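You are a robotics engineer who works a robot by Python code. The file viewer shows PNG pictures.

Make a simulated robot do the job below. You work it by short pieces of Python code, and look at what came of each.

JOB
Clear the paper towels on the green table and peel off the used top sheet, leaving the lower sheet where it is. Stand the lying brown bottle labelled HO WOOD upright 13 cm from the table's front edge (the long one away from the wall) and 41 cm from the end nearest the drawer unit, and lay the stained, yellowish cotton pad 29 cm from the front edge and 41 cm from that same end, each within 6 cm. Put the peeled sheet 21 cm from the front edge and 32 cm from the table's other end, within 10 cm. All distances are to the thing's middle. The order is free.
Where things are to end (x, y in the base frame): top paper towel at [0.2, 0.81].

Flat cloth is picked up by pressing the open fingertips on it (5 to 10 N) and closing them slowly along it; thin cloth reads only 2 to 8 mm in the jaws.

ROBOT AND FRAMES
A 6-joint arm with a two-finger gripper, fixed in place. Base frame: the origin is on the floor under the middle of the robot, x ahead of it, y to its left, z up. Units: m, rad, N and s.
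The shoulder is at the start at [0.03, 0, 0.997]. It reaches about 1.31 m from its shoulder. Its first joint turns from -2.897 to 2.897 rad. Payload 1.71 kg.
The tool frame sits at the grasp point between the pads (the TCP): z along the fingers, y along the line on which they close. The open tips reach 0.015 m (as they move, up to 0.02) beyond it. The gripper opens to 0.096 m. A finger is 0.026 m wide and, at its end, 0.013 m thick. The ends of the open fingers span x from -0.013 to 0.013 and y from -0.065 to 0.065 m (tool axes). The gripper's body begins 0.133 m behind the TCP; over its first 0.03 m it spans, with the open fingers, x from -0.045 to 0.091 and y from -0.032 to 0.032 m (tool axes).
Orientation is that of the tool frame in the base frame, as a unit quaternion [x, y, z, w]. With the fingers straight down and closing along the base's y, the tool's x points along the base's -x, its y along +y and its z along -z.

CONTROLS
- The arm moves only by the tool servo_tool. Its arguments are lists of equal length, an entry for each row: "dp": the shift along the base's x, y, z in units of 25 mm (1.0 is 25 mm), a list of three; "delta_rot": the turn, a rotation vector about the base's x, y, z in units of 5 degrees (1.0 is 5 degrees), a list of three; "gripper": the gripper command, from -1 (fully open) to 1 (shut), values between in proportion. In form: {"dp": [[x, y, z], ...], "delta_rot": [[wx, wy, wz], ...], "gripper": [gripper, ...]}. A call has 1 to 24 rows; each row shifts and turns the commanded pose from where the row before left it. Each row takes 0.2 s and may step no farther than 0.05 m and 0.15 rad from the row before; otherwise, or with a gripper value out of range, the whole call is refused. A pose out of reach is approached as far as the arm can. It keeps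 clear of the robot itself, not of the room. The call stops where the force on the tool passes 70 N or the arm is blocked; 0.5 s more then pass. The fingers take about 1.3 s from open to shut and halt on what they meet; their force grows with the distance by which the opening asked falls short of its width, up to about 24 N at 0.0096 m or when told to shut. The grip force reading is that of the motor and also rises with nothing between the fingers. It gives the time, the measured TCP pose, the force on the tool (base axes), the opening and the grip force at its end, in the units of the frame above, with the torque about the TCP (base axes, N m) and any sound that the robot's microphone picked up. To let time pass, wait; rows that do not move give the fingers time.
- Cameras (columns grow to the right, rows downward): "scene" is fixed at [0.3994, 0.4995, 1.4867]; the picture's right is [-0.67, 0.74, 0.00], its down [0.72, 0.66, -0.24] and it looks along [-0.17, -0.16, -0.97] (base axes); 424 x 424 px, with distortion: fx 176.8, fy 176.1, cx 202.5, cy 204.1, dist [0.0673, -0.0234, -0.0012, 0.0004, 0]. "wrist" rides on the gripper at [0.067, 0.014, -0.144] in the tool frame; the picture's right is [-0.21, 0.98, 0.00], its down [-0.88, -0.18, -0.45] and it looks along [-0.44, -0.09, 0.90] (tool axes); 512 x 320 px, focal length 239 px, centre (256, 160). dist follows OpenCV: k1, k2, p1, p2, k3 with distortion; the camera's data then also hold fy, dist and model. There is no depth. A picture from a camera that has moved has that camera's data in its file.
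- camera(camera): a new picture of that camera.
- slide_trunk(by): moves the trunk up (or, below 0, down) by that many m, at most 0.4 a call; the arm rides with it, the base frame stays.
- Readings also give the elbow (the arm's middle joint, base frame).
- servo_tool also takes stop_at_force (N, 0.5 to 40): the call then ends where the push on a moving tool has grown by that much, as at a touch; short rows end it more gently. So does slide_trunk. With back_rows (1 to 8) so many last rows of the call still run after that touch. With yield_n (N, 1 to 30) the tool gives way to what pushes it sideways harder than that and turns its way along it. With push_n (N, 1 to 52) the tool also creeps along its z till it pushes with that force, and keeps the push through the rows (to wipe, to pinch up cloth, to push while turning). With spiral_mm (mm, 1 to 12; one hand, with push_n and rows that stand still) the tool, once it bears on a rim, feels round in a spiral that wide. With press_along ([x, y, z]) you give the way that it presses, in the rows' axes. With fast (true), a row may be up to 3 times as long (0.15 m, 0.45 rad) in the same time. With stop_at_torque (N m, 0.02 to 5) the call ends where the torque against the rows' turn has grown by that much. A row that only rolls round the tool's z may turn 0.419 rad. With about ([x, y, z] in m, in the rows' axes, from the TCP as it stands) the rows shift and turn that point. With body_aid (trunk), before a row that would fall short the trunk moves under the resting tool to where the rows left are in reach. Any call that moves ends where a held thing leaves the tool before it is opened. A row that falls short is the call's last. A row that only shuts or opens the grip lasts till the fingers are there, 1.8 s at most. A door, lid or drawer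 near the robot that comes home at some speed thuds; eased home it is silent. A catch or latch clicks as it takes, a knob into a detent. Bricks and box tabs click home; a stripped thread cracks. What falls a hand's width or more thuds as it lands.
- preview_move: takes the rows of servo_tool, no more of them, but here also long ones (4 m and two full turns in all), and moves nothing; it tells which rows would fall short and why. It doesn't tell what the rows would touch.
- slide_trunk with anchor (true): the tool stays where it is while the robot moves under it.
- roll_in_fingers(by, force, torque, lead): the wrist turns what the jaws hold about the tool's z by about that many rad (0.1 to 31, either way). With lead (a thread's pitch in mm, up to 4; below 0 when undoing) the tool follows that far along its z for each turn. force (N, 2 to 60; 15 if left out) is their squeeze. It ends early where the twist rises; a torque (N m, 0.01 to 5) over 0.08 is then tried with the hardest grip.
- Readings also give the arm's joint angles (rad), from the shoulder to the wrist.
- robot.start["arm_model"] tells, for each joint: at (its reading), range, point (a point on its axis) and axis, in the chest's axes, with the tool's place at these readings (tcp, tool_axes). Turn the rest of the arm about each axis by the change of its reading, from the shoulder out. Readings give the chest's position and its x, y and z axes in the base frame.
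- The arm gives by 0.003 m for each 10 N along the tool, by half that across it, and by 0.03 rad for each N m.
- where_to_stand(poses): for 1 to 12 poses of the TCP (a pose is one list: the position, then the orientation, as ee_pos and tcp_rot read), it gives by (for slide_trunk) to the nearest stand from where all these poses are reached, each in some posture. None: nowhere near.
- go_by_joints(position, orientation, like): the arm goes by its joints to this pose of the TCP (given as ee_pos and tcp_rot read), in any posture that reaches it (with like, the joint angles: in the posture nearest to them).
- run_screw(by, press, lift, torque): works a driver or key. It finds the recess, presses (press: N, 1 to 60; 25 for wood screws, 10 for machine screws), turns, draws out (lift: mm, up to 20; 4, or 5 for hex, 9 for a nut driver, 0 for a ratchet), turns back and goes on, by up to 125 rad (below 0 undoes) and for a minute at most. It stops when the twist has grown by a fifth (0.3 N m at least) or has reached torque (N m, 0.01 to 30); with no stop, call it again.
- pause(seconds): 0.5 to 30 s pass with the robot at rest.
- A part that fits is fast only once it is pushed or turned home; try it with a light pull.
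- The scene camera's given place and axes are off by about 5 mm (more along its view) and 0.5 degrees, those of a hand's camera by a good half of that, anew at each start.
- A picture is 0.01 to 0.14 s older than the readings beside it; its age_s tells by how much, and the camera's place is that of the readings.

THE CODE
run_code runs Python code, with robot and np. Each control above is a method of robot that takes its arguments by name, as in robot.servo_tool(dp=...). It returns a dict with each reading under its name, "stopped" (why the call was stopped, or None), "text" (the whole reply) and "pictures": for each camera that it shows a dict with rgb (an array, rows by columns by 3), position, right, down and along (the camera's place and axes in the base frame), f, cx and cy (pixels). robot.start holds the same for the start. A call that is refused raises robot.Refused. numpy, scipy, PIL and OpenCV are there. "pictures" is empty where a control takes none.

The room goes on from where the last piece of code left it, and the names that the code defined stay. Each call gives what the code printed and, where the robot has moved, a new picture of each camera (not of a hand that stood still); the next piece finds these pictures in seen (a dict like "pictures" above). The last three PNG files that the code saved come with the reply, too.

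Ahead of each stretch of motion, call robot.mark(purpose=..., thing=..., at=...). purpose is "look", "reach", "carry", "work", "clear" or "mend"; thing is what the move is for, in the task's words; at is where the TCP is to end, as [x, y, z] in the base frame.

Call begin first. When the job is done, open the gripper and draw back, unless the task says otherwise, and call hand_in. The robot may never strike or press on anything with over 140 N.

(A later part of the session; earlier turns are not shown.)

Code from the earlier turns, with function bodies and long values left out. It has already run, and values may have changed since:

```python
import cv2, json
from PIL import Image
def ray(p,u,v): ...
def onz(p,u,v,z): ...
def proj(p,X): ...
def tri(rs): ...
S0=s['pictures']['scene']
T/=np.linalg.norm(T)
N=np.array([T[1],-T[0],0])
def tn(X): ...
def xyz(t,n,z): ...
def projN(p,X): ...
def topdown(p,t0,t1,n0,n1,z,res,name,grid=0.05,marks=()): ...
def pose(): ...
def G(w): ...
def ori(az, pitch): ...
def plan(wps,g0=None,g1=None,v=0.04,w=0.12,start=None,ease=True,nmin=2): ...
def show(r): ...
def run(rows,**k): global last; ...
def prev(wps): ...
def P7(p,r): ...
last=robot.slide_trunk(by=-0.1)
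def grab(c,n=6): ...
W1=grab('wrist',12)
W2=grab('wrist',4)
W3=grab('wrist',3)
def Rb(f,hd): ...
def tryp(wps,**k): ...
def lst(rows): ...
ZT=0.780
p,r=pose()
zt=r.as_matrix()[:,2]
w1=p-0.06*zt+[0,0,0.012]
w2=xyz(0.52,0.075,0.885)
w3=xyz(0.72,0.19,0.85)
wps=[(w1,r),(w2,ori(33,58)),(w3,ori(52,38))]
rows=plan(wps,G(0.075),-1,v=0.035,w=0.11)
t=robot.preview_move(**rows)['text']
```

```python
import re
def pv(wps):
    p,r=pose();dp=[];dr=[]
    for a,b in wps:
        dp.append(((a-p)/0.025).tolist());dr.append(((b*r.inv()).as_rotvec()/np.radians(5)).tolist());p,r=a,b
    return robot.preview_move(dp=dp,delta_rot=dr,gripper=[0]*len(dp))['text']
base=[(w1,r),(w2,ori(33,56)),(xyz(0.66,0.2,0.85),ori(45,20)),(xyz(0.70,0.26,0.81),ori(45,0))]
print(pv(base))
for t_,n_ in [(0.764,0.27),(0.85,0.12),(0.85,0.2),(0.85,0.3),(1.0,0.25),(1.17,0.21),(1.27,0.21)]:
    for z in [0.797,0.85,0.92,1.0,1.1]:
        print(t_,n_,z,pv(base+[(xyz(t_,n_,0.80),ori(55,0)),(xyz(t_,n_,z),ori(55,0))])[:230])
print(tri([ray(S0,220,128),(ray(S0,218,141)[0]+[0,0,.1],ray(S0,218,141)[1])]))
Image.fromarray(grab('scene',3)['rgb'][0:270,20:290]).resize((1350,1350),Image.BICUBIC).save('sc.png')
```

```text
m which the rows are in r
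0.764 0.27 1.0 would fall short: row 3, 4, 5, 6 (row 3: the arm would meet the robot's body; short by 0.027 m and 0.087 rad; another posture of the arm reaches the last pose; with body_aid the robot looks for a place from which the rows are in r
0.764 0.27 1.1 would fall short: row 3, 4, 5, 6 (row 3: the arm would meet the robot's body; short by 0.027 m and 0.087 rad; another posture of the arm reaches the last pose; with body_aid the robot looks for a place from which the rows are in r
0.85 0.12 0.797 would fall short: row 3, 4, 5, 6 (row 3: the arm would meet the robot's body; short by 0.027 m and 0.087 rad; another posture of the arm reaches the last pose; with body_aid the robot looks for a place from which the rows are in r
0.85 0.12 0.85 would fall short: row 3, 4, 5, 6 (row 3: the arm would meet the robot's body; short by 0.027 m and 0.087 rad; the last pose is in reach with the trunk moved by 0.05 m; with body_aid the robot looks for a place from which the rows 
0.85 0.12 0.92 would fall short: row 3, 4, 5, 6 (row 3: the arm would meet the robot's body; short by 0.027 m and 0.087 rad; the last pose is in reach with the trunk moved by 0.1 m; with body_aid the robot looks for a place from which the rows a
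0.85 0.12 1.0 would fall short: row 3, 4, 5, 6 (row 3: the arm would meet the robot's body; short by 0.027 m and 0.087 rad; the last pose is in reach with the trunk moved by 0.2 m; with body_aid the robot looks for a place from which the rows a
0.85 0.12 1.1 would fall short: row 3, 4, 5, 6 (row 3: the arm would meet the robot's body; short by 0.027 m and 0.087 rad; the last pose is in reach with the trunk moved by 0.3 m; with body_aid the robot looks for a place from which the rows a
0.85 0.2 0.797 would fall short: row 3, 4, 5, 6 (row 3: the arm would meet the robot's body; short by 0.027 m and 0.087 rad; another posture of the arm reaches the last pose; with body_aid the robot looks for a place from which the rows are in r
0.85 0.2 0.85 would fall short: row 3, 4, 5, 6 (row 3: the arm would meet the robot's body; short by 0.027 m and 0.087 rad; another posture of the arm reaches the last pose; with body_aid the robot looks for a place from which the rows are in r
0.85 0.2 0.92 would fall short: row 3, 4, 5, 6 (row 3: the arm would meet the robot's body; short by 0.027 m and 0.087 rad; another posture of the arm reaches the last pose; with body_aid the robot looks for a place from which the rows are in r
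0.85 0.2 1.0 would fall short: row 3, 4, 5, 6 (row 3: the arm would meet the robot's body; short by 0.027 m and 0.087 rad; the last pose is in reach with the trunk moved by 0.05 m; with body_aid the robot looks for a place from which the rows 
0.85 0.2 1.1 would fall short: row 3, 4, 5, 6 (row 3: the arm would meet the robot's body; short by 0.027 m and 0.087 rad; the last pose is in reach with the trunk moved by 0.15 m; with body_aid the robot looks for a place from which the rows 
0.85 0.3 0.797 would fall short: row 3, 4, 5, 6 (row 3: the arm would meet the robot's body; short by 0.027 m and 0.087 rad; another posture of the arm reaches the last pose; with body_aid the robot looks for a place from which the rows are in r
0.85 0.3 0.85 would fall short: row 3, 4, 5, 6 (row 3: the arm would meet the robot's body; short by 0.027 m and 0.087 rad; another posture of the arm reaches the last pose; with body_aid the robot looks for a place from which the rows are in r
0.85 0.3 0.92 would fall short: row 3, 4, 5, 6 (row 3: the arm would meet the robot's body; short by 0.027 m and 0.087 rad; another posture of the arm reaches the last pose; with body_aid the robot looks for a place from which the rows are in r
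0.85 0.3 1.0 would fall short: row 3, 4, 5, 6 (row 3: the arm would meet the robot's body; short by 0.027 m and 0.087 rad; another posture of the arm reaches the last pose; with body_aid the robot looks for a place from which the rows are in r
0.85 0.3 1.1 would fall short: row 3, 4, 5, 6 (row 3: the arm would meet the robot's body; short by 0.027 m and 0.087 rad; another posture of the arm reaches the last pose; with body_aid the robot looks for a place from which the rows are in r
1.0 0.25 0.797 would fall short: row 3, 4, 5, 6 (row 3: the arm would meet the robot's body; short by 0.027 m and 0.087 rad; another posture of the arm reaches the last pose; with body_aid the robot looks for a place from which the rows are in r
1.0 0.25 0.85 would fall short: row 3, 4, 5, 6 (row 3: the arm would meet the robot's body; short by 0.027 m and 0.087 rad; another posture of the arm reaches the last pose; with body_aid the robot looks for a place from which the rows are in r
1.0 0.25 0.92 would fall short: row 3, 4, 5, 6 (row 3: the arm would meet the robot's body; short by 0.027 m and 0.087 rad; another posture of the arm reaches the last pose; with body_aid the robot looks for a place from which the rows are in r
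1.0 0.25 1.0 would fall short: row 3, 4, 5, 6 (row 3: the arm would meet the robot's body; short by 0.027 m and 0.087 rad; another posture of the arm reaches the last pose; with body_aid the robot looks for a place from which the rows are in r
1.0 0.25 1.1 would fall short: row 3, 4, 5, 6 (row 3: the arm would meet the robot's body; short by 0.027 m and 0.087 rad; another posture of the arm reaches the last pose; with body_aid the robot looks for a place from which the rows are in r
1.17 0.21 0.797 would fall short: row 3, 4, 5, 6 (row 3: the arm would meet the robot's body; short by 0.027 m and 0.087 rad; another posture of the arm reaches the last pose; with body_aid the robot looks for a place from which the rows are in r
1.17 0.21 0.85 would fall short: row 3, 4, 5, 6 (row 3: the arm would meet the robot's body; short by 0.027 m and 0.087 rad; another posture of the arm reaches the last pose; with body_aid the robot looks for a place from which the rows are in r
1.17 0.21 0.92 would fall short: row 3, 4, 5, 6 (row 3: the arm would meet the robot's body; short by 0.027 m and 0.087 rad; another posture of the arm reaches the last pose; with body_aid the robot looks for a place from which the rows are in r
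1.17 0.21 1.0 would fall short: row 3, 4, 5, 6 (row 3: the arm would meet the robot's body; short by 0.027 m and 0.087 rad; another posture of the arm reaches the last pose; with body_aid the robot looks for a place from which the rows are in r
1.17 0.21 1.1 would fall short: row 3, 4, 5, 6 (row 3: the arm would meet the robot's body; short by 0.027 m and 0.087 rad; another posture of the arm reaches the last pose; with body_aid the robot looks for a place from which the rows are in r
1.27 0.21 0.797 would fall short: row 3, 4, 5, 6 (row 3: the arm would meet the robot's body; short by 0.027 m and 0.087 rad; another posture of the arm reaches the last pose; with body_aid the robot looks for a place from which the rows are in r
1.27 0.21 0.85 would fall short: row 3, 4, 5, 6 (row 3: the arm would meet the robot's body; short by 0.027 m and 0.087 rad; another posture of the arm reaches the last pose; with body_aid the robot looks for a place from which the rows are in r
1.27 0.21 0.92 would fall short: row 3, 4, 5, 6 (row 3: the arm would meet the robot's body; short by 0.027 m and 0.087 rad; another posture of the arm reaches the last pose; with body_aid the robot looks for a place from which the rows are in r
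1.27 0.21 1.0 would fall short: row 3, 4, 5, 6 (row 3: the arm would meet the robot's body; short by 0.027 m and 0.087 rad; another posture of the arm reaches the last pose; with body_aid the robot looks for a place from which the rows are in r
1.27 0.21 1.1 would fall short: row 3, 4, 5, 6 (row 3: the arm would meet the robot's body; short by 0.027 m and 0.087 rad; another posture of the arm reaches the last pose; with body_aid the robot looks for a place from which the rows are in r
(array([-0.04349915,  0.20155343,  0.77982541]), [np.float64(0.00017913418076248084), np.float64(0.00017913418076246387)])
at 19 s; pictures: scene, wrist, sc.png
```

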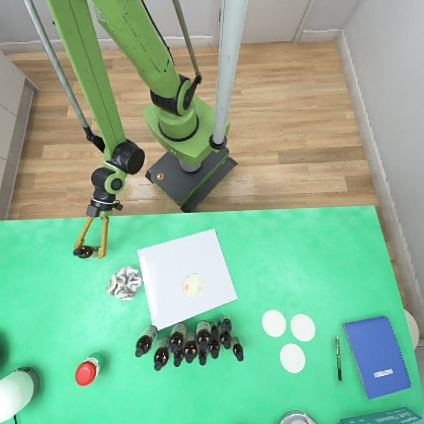

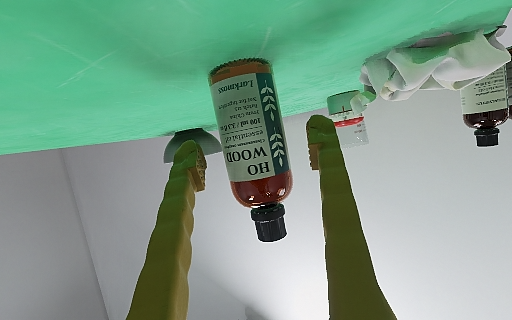

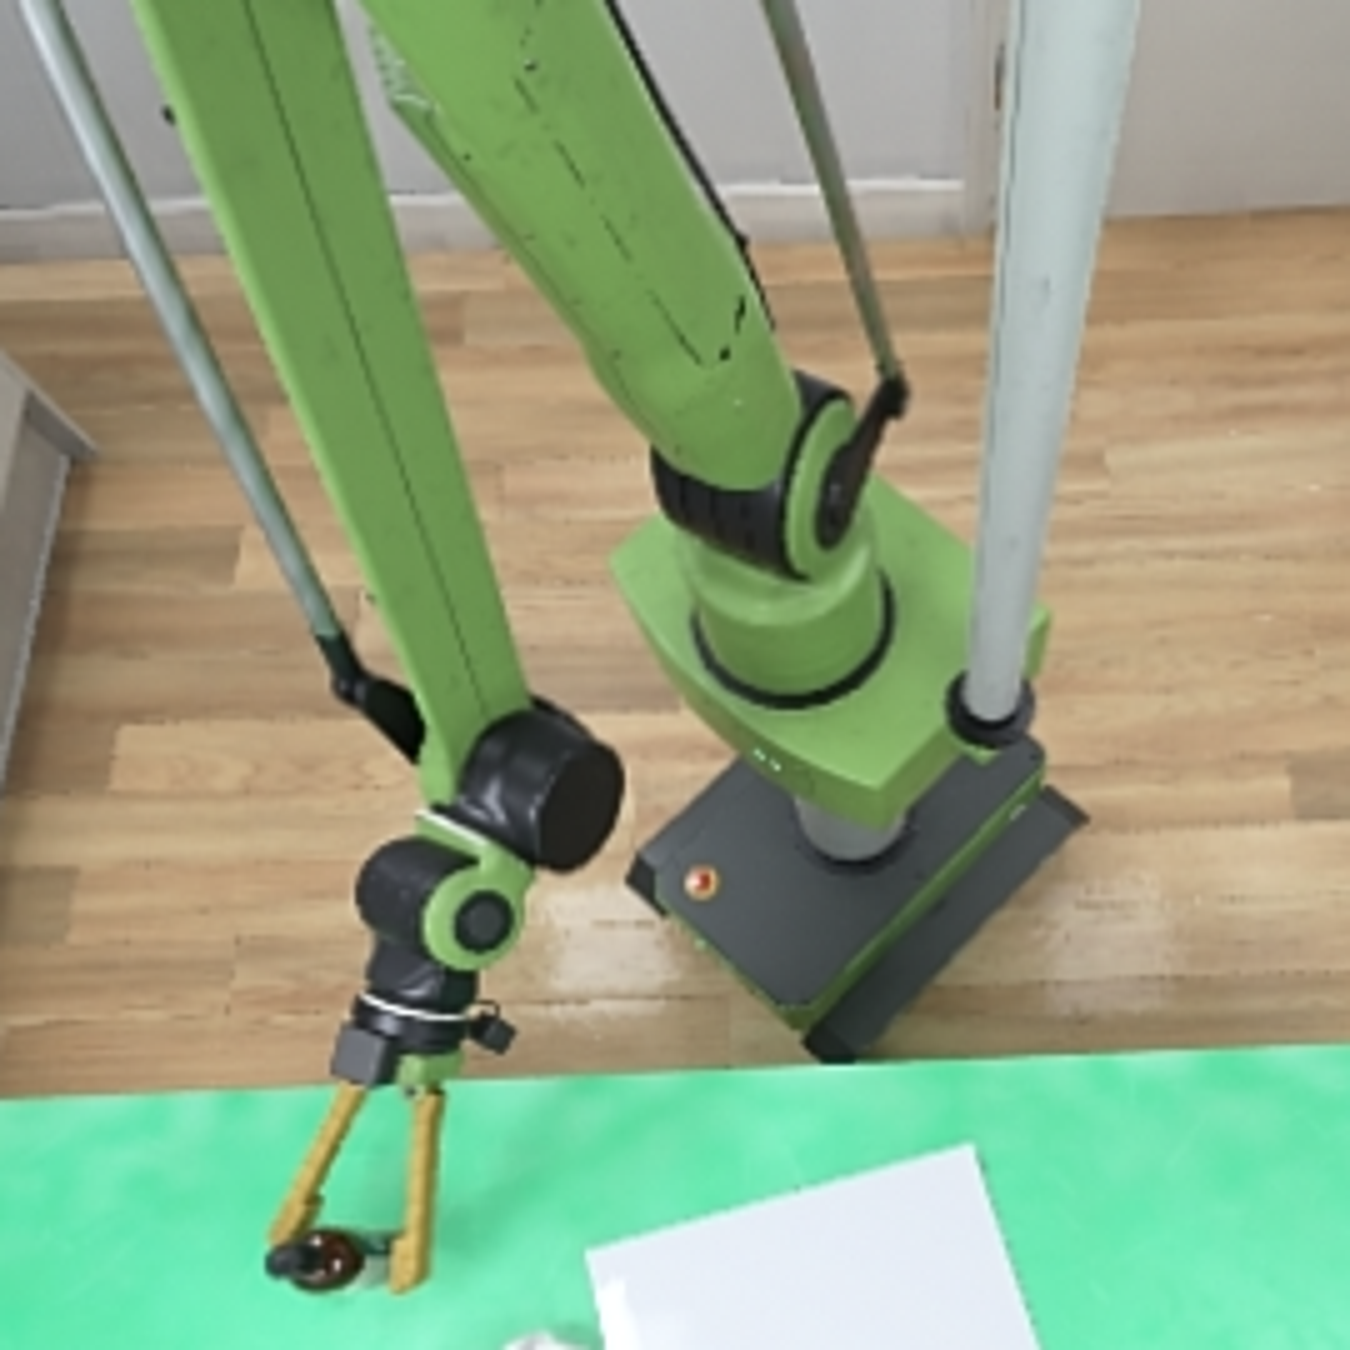

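```python
for t_,n_ in [(0.41,0.29),(0.62,0.25),(0.72,0.13),(0.764,0.27),(0.87,0.2),(1.0,0.2),(1.17,0.1),(1.17,0.21),(1.17,0.33),(1.25,0.2),(1.3,0.2)]:
    print(t_,n_,[ (z,robot.where_to_stand(poses=[P7(xyz(t_,n_,z),ori(57,0))])['text']) for z in [0.795,0.9,1.0,1.1]])
```

```text
0.41 0.29 [(0.795, 'by: 0.0'), (0.9, 'by: 0.1'), (1.0, 'by: 0.2'), (1.1, 'by: 0.3')]
0.62 0.25 [(0.795, 'by: 0.0'), (0.9, 'by: 0.0'), (1.0, 'by: 0.0'), (1.1, 'by: 0.1')]
0.72 0.13 [(0.795, 'by: 0.0'), (0.9, 'by: 0.1'), (1.0, 'by: 0.2'), (1.1, 'by: 0.0')]
0.764 0.27 [(0.795, 'by: 0.0'), (0.9, 'by: 0.0'), (1.0, 'by: 0.0'), (1.1, 'by: 0.1')]
0.87 0.2 [(0.795, 'by: 0.0'), (0.9, 'by: 0.0'), (1.0, 'by: 0.1'), (1.1, 'by: 0.2')]
1.0 0.2 [(0.795, 'by: 0.0'), (0.9, 'by: 0.0'), (1.0, 'by: 0.0'), (1.1, 'by: 0.1')]
1.17 0.1 [(0.795, 'by: 0.1'), (0.9, 'by: 0.2'), (1.0, 'by: 0.3'), (1.1, 'by: None')]
1.17 0.21 [(0.795, 'by: 0.0'), (0.9, 'by: 0.1'), (1.0, 'by: 0.2'), (1.1, 'by: 0.3')]
1.17 0.33 [(0.795, 'by: 0.1'), (0.9, 'by: 0.2'), (1.0, 'by: 0.3'), (1.1, 'by: 0.3')]
1.25 0.2 [(0.795, 'by: 0.1'), (0.9, 'by: 0.2'), (1.0, 'by: 0.3'), (1.1, 'by: 0.3')]
1.3 0.2 [(0.795, 'by: 0.1'), (0.9, 'by: 0.2'), (1.0, 'by: 0.3'), (1.1, 'by: 0.3')]
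at 19 s; pictures: scene, wrist
```

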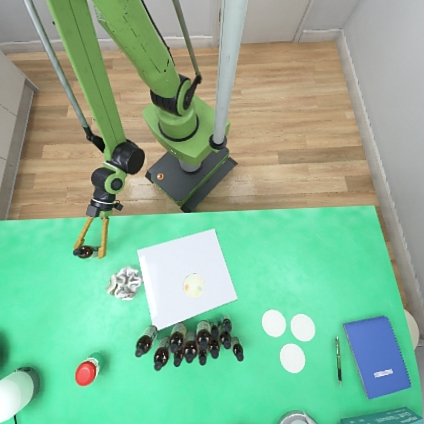

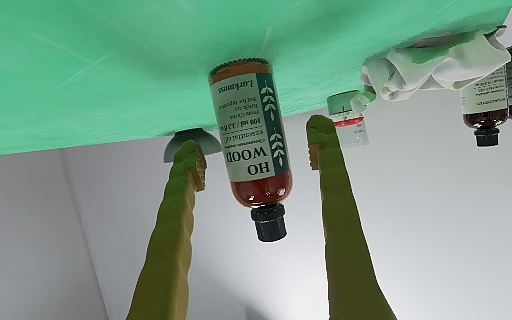

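```python
p,r=pose()
robot.mark(purpose='clear',thing='brown bottle labelled HO WOOD',at=(p+[0,0,0.11]).tolist())
last=robot.slide_trunk(by=0.11);show(last)
w3=xyz(0.735,0.205,0.85)
wps=[(xyz(0.55,0.14,0.935),ori(36,54)),(w3,ori(52,33))]
rows=plan(wps,G(0.075),-1,v=0.04,w=0.12)
t=robot.preview_move(**rows)['text'];print(t)
if 'every row' in t:
    robot.mark(purpose='reach',thing='stained cotton pad',at=xyz(0.764,0.27,ZT+0.017).tolist())
    run(rows)
    W5=grab('wrist',10);S5=grab('scene',6)
    u,v=proj(W5,xyz(0.764,0.27,ZT+0.004)).astype(int);print(u,v)
    Image.fromarray(W5['rgb']).resize((1536,960),Image.BICUBIC).save('w.png')
    c=W5['m'][max(0,v-50):v+50,u-75:u+75]
    c=np.clip((c-np.median(c))*4+128,0,255).astype(np.uint8)
    Image.fromarray(c).resize((c.shape[1]*10,c.shape[0]*10),Image.BICUBIC).save('wz.png')
```

```text
stopped None t 20.7 pos [0.6741 0.2124 0.9481] tn [0.4115 0.1284 0.9481] F [-0.7, -0.8, 0.1] M [-0.02, 0.0, 0.0] w 0.0743 gf 0.1 q [-0.284, 0.347, 0.0, 2.791, 0.321, 0.36, -0.346]
every row is in reach
stopped None t 23.3 pos [0.5017 0.4966 0.8507] tn [0.7347 0.2061 0.8507] F [-1.2, -0.2, -0.1] M [-0.03, -0.03, 0.0] w 0.0945 gf 0.1 q [-0.81, 0.412, 0.0, 2.604, 0.051, 0.986, -0.117]
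280 130
at 23 s; pictures: scene, wrist, w.png, wz.png
```

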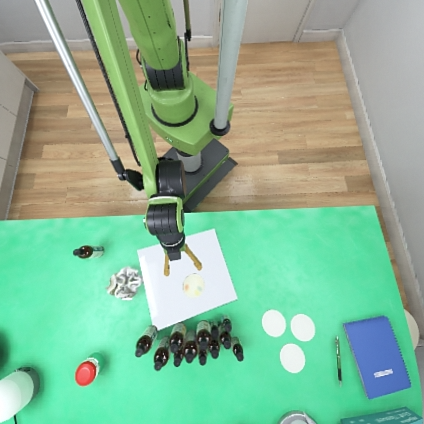

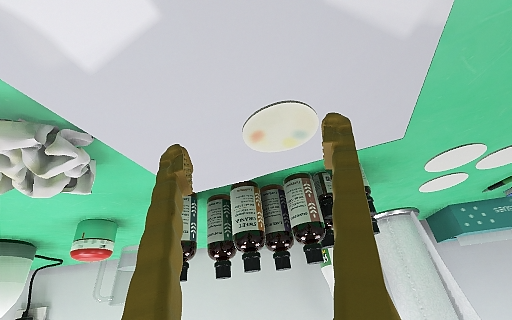

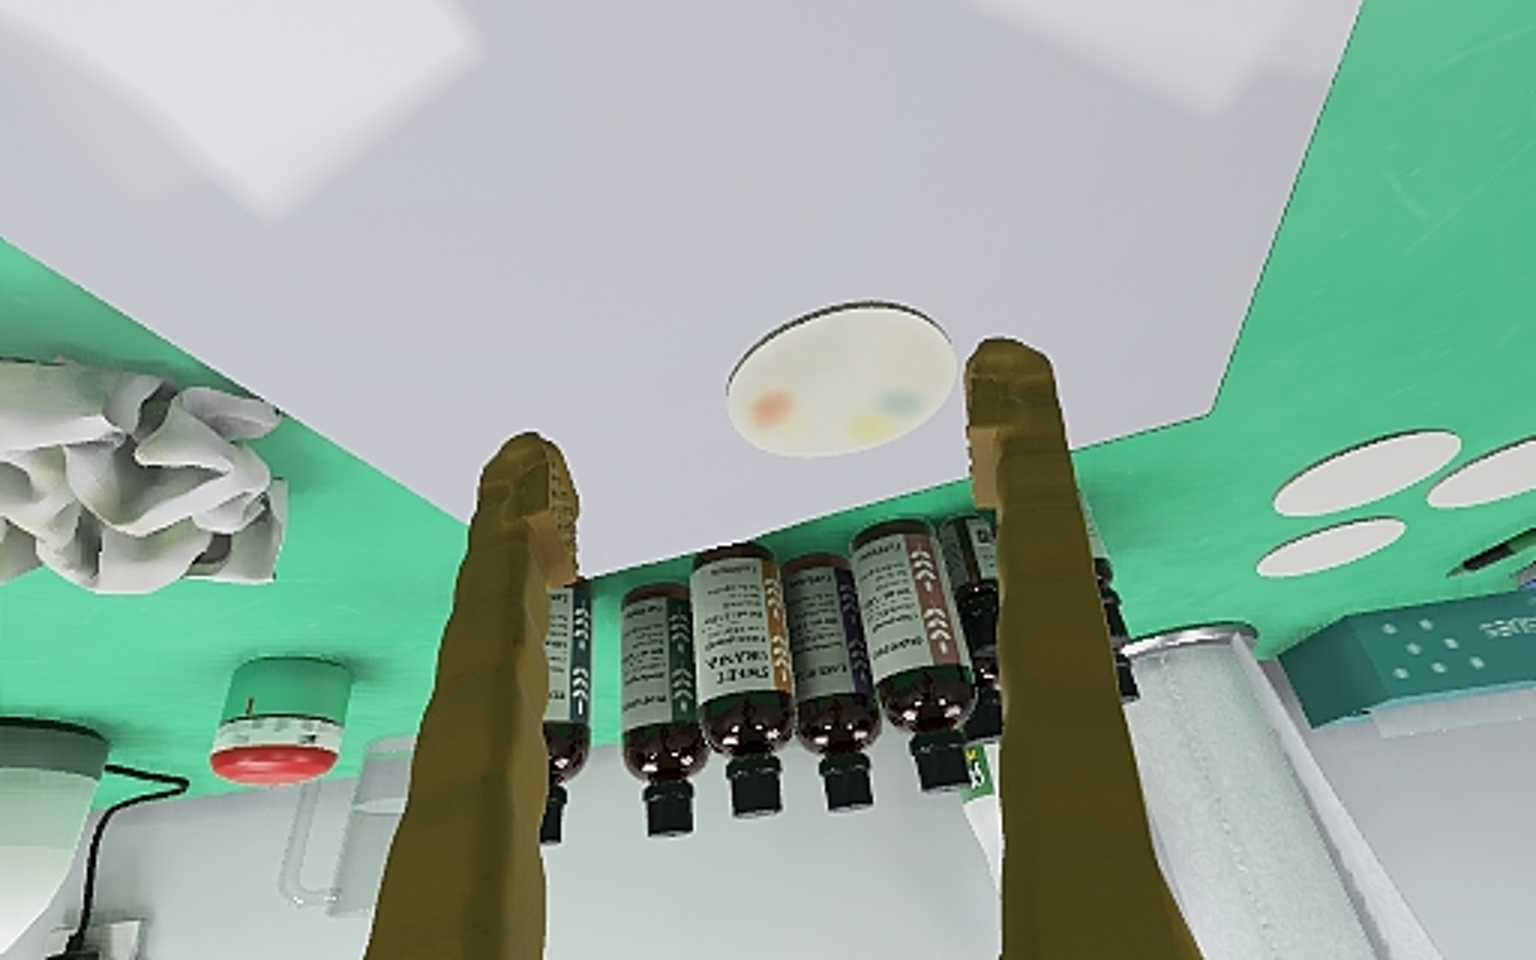

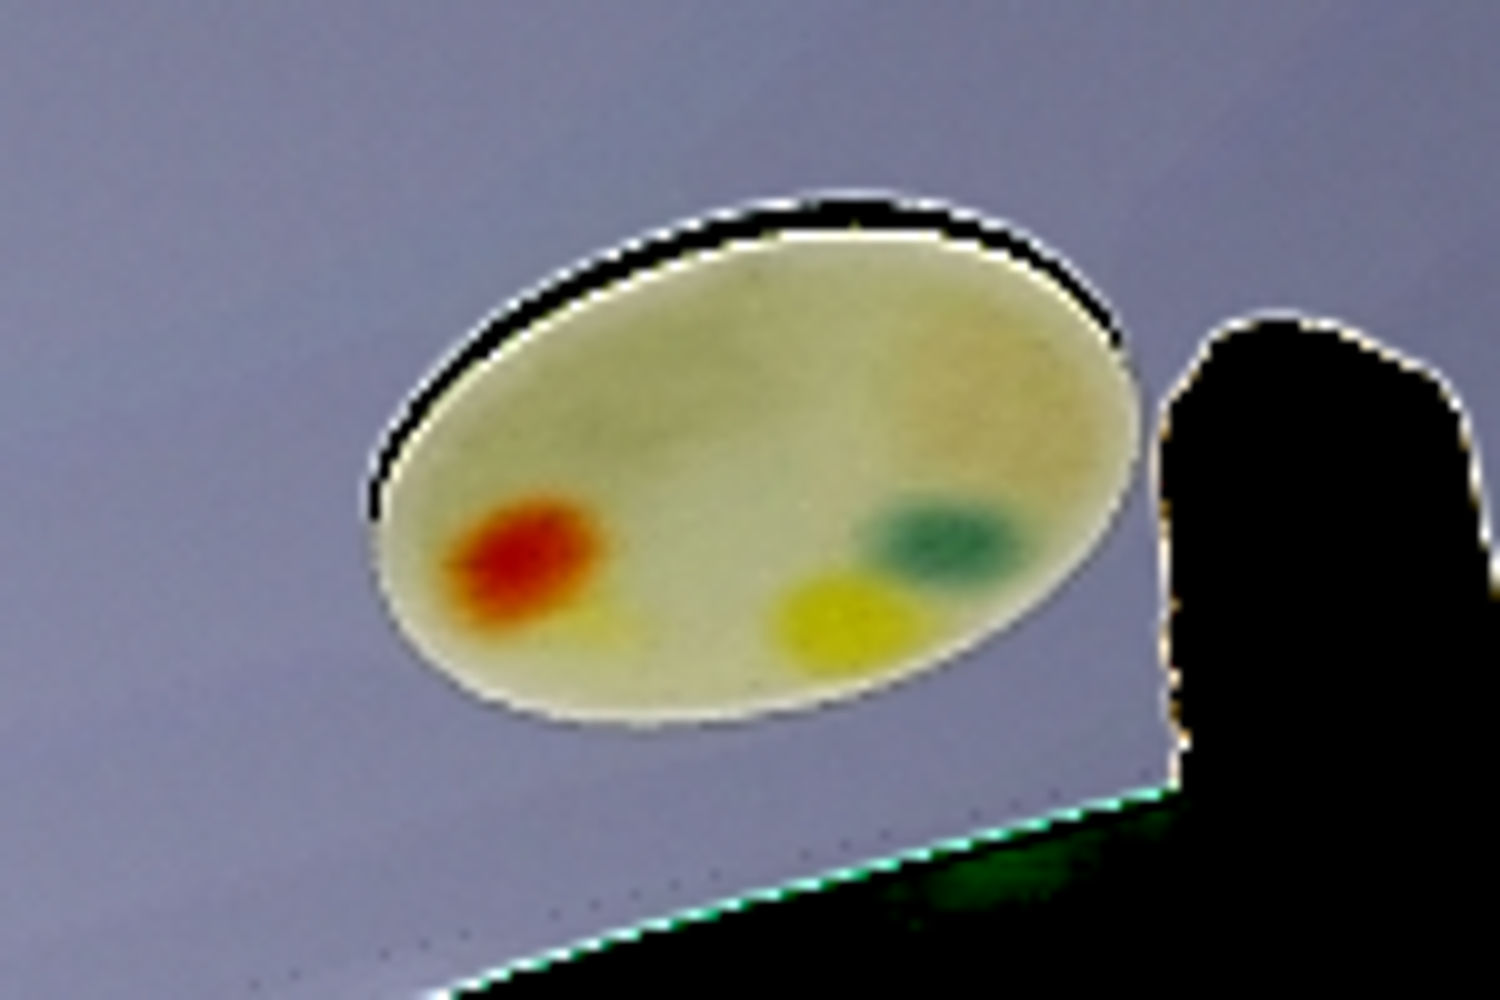

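```python
def blob(p,X,kind,rad=14):
    u,v=proj(p,X);m=p['m']
    yy,xx=np.mgrid[0:m.shape[0],0:m.shape[1]]
    if kind=='red': f=m[...,0]-m[...,1]-12
    if kind=='blue': f=m[...,1]-m[...,0]-7
    if kind=='yel': f=m[...,1]-m[...,2]-32
    f=np.clip(f,0,None)*(((xx-u)**2+(yy-v)**2)<rad**2)*(m[...,2]>110)
    return (f*xx).sum()/f.sum(),(f*yy).sum()/f.sum()
for kind,X,ps in [('red',xyz(0.737,0.277,0.787),[W1,W5]),('blue',xyz(0.786,0.281,0.787),[W1,W2,W3,W5]),('yel',xyz(0.775,0.293,0.787),[W2,W3,W5])]:
    Xs,e=tri([ray(p,*blob(p,X,kind)) for p in ps]);print(kind,tn(Xs).round(4),np.round(e,4))
Xs,e=tri([ray(W1,120+1643/5-.5,709/5-.5),ray(W5,1211/3-.5,414/3-.5)]);print('corner',tn(Xs).round(4),np.round(e,4))
topdown(W5,0.70,0.84,0.2,0.34,0.787,0.00015,'td.png',0.01);
topdown(W1,0.70,0.84,0.2,0.34,0.787,0.00015,'td2.png',0.01);
Image.fromarray(W5['rgb'][100:220,140:380]).resize((1680,840),Image.BICUBIC).save('w.png')
```

```text
red [0.7387 0.2754 0.7832] [0.0001 0.0001]
blue [0.7858 0.2822 0.7833] [0.0008 0.0006 0.0009 0.0007]
yel [0.7757 0.2959 0.7825] [0.0003 0.0009 0.0007]
corner [0.9208 0.3194 0.7801] [0.0008 0.0008]
at 23 s; pictures: td.png, td2.png, w.png
```

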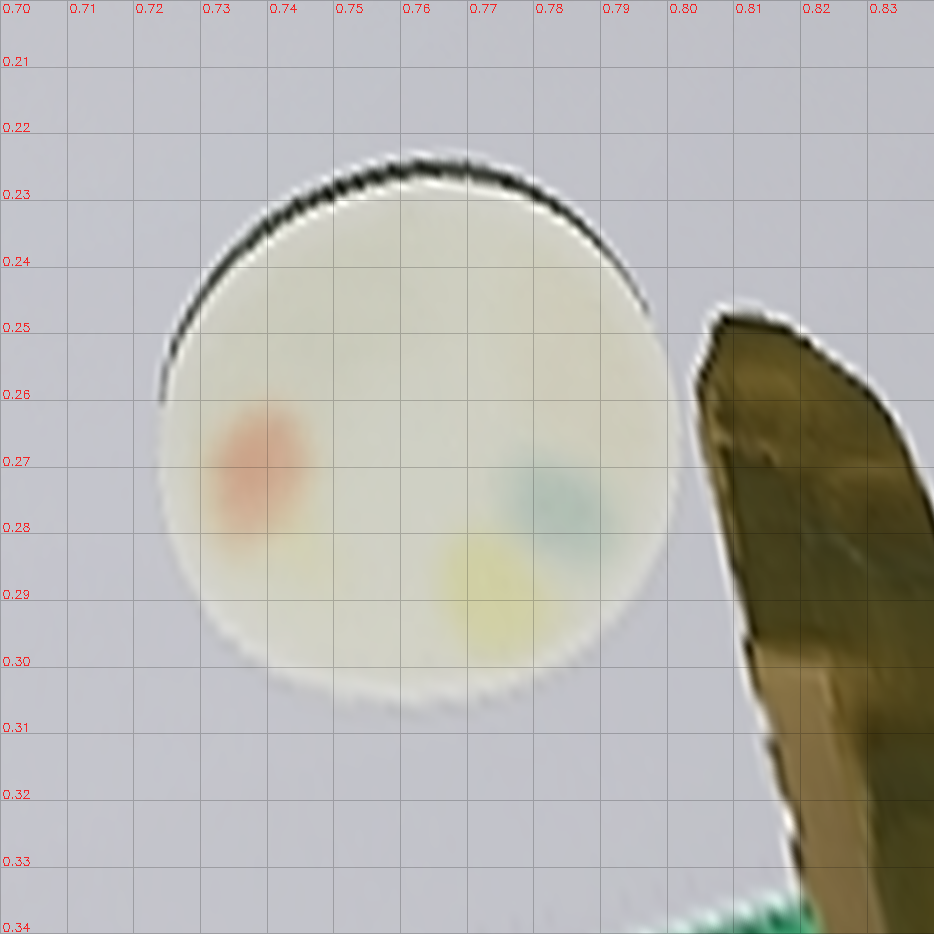

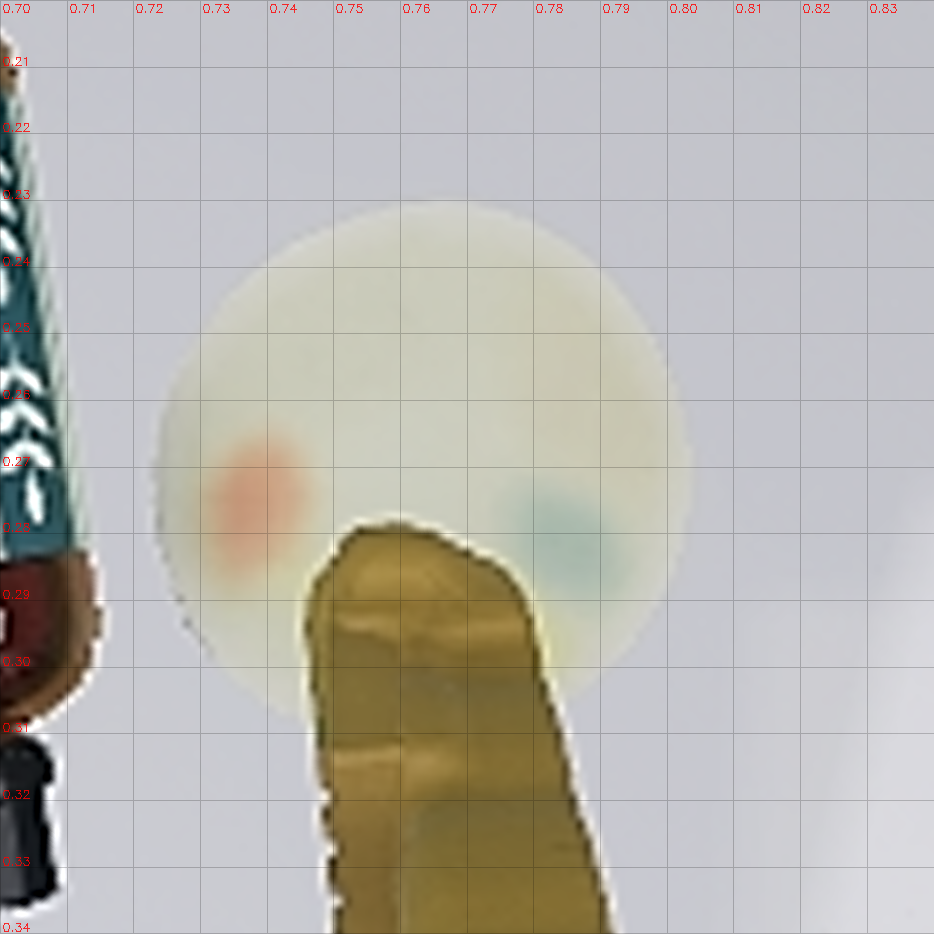

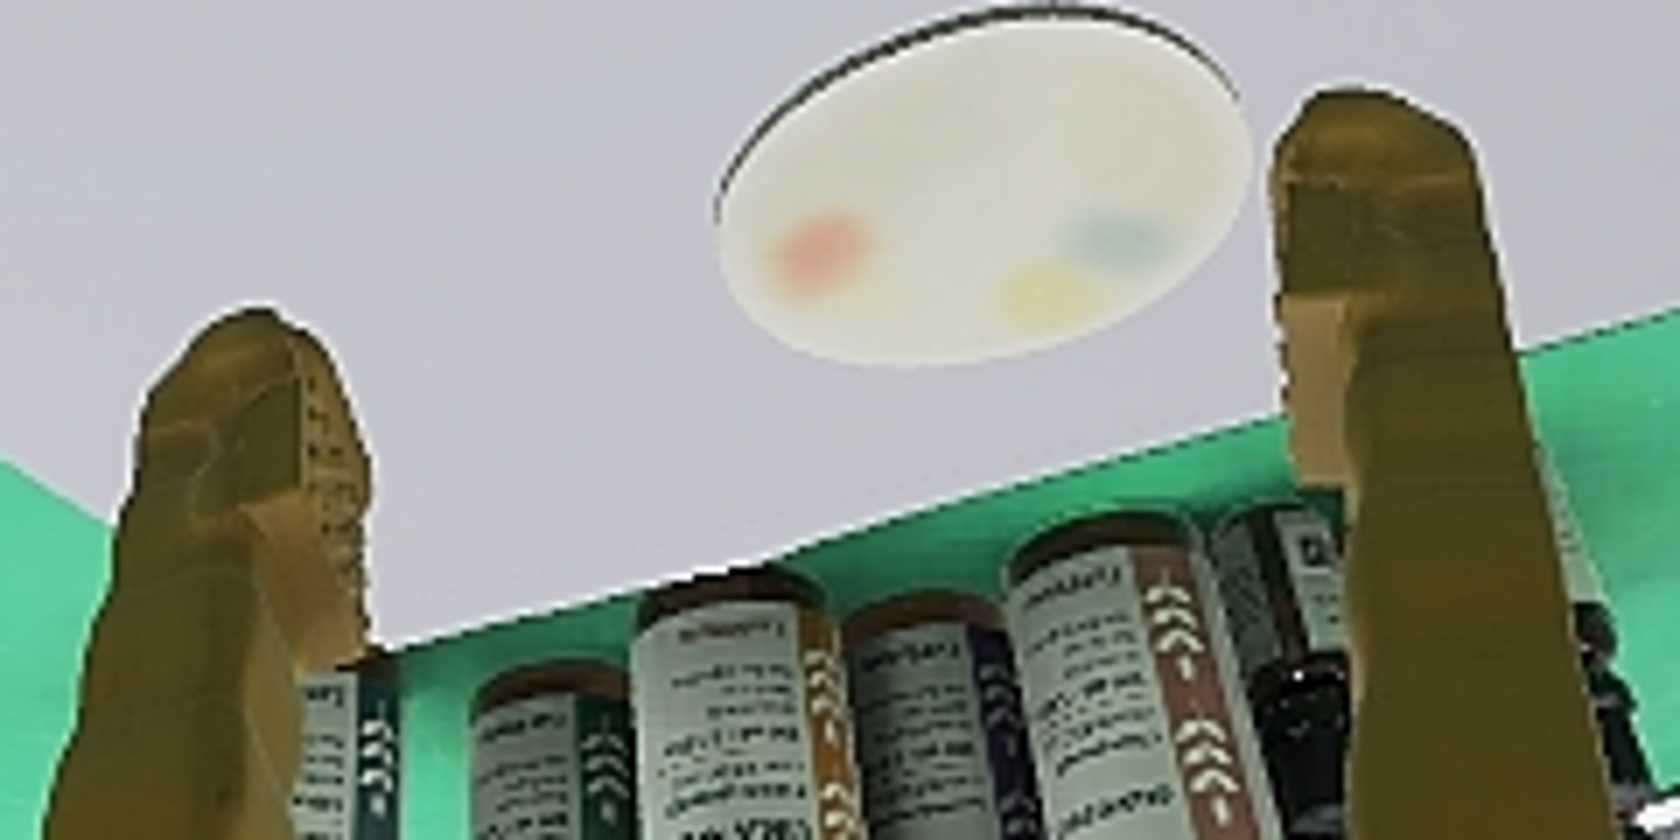

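```python
PC=xyz(0.764,0.2705,0.797);Rd=ori(52,0)
robot.mark(purpose='reach',thing='stained cotton pad',at=PC.tolist())
rows=plan([(PC+[0,0,0.028]-0.008*N,ori(52,4)),(PC+[0,0,0.009],Rd)],-1,-1,v=0.03,w=0.11)
t=robot.preview_move(**rows)['text'];print(t)
if 'every row' in t:
    run(rows);print(pose()[1].as_matrix().round(4))
    W6=grab('wrist',8)
    im=cv2.resize(W6['rgb'][60:240,130:390],None,fx=6,fy=6,interpolation=cv2.INTER_CUBIC)
    p,r=pose()
    for y in (-1,1):
        for x in(-0.013,0,0.013):
            for z in (0,0.015):
                u,v=proj(W6,p+r.apply([x,y*last['grip_width']/2,z]));cv2.circle(im,(int((u-130+.5)*6),int((v-60+.5)*6)),4,(255,0,0),-1)
    Image.fromarray(im).save('w.png')
    topdown(W6,0.69,0.84,0.2,0.34,0.783,0.00015,'td.png',0.01,[tn(p)]);
```

```text
every row is in reach
stopped None t 25.5 pos [0.5262 0.5616 0.8061] tn [0.7636 0.2692 0.8061] F [0.3, -0.2, 0.2] M [0.03, 0.0, 0.0] w 0.0945 gf 0.0 q [-0.862, 0.681, 0.0, 2.363, -0.007, 1.559, -0.047]
[[-0.6142 -0.7891 -0.0036]
 [-0.7891  0.6142  0.0027]
 [ 0.      0.0045 -1.    ]]
at 26 s; pictures: scene, wrist, w.png, td.png
```

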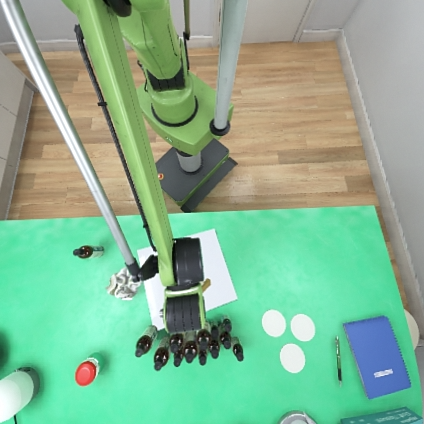

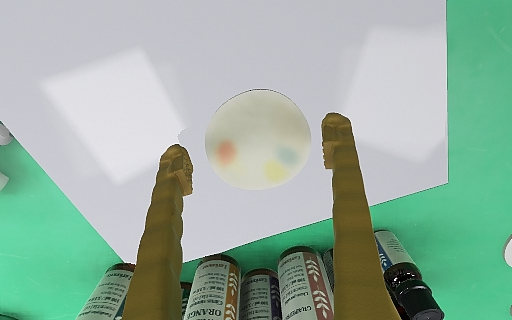

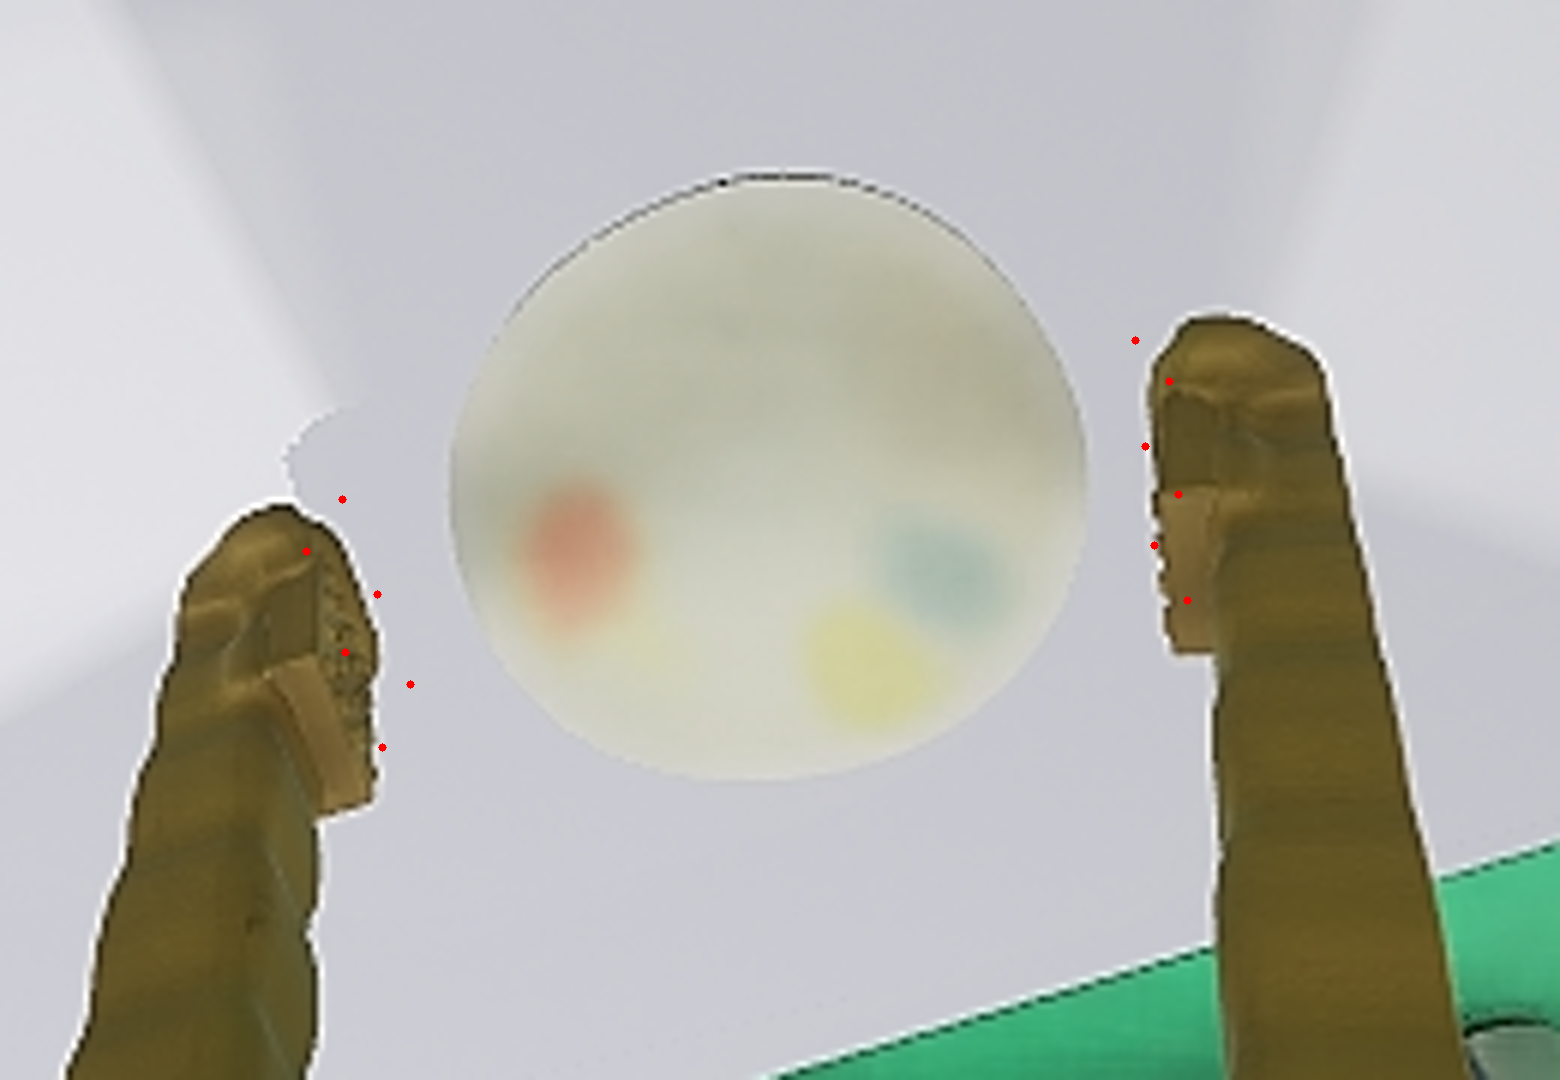

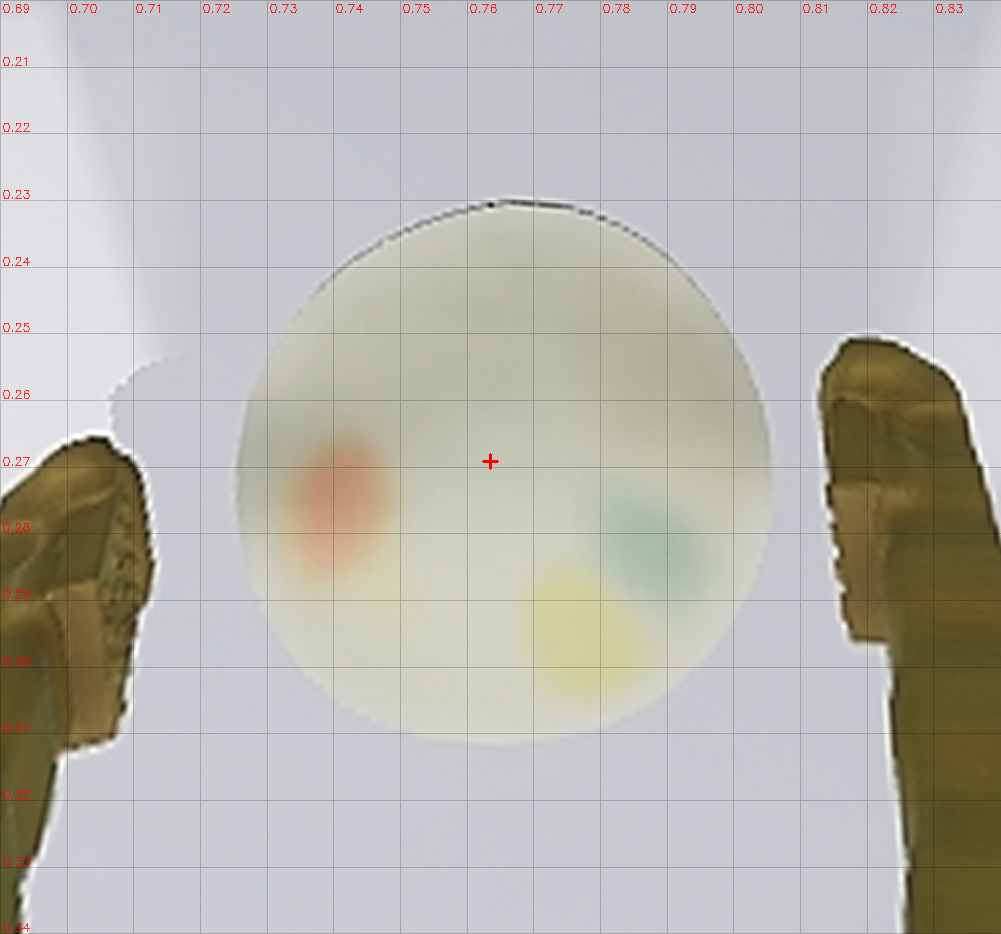

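```python
d=(0.0013*T+0.0015*N+np.array([0,0,-0.005]))/0.025
rows=dict(dp=[d.tolist()]+[[0,0,-0.06]]*8,delta_rot=[[0,0,0]]*9,gripper=[G(0.091)]*9)
run(rows,stop_at_force=2);print(pose()[1].as_matrix().round(4))
def zoom(name='w.png',n=3):
    W=grab('wrist',n)
    Image.fromarray(cv2.resize(W['rgb'][60:240,130:390],None,fx=6,fy=6,interpolation=cv2.INTER_CUBIC)).save(name);return W
W7=zoom()
```

```text
stopped stopped in row 5: the force on the tool changed by as much as was asked; the commanded pose now lies on the row's line, as far along as the tool got t 27.1 pos [0.5267 0.5638 0.7968] tn [0.7648 0.2711 0.7968] F [0.1, 0.2, 1.0] M [0.02, -0.04, 0.0] w 0.0903 gf 0.1 q [-0.864, 0.696, 0.0, 2.374, -0.007, 1.559, -0.047]
[[-0.6142 -0.7891 -0.0036]
 [-0.7891  0.6142  0.0027]
 [ 0.      0.0045 -1.    ]]
at 27 s; pictures: scene, wrist, w.png
```

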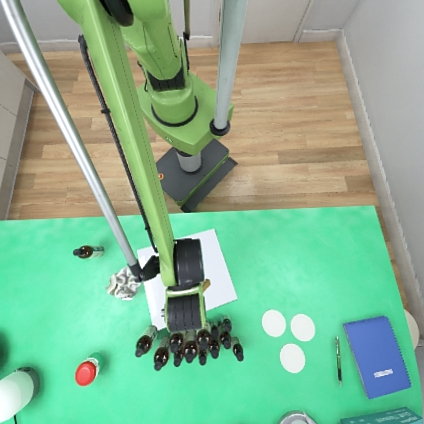

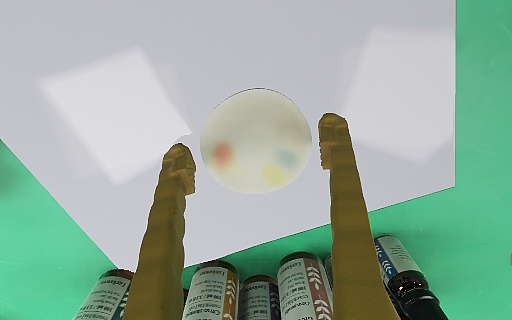

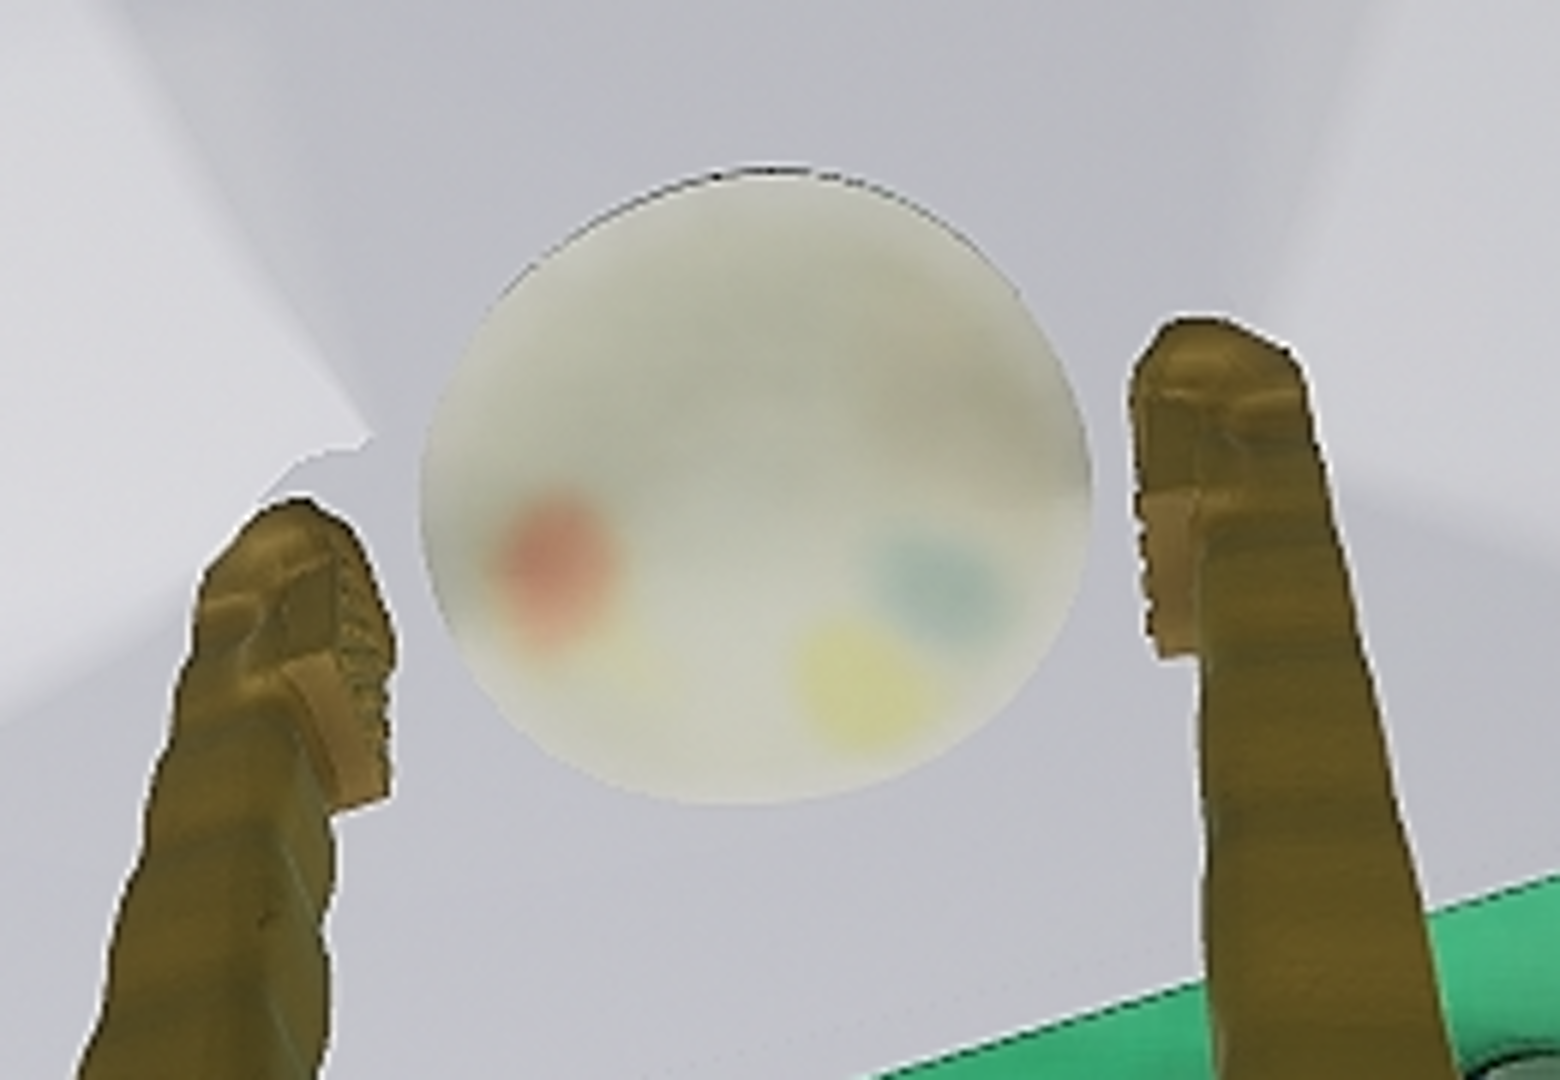

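```python
ws=[0.086,0.082,0.078,0.074]
run(dict(dp=[[0,0,0]]*len(ws),delta_rot=[[0,0,0]]*len(ws),gripper=[G(w) for w in ws]))
W8=zoom()
```

```text
stopped None t 28.8 pos [0.5251 0.5653 0.7989] tn [0.767  0.2711 0.7989] F [0.3, -0.7, 6.4] M [-0.03, -0.03, 0.0] w 0.0728 gf 1.5 q [-0.866, 0.696, 0.0, 2.37, -0.012, 1.56, -0.045]
at 29 s; pictures: scene, wrist, w.png
```

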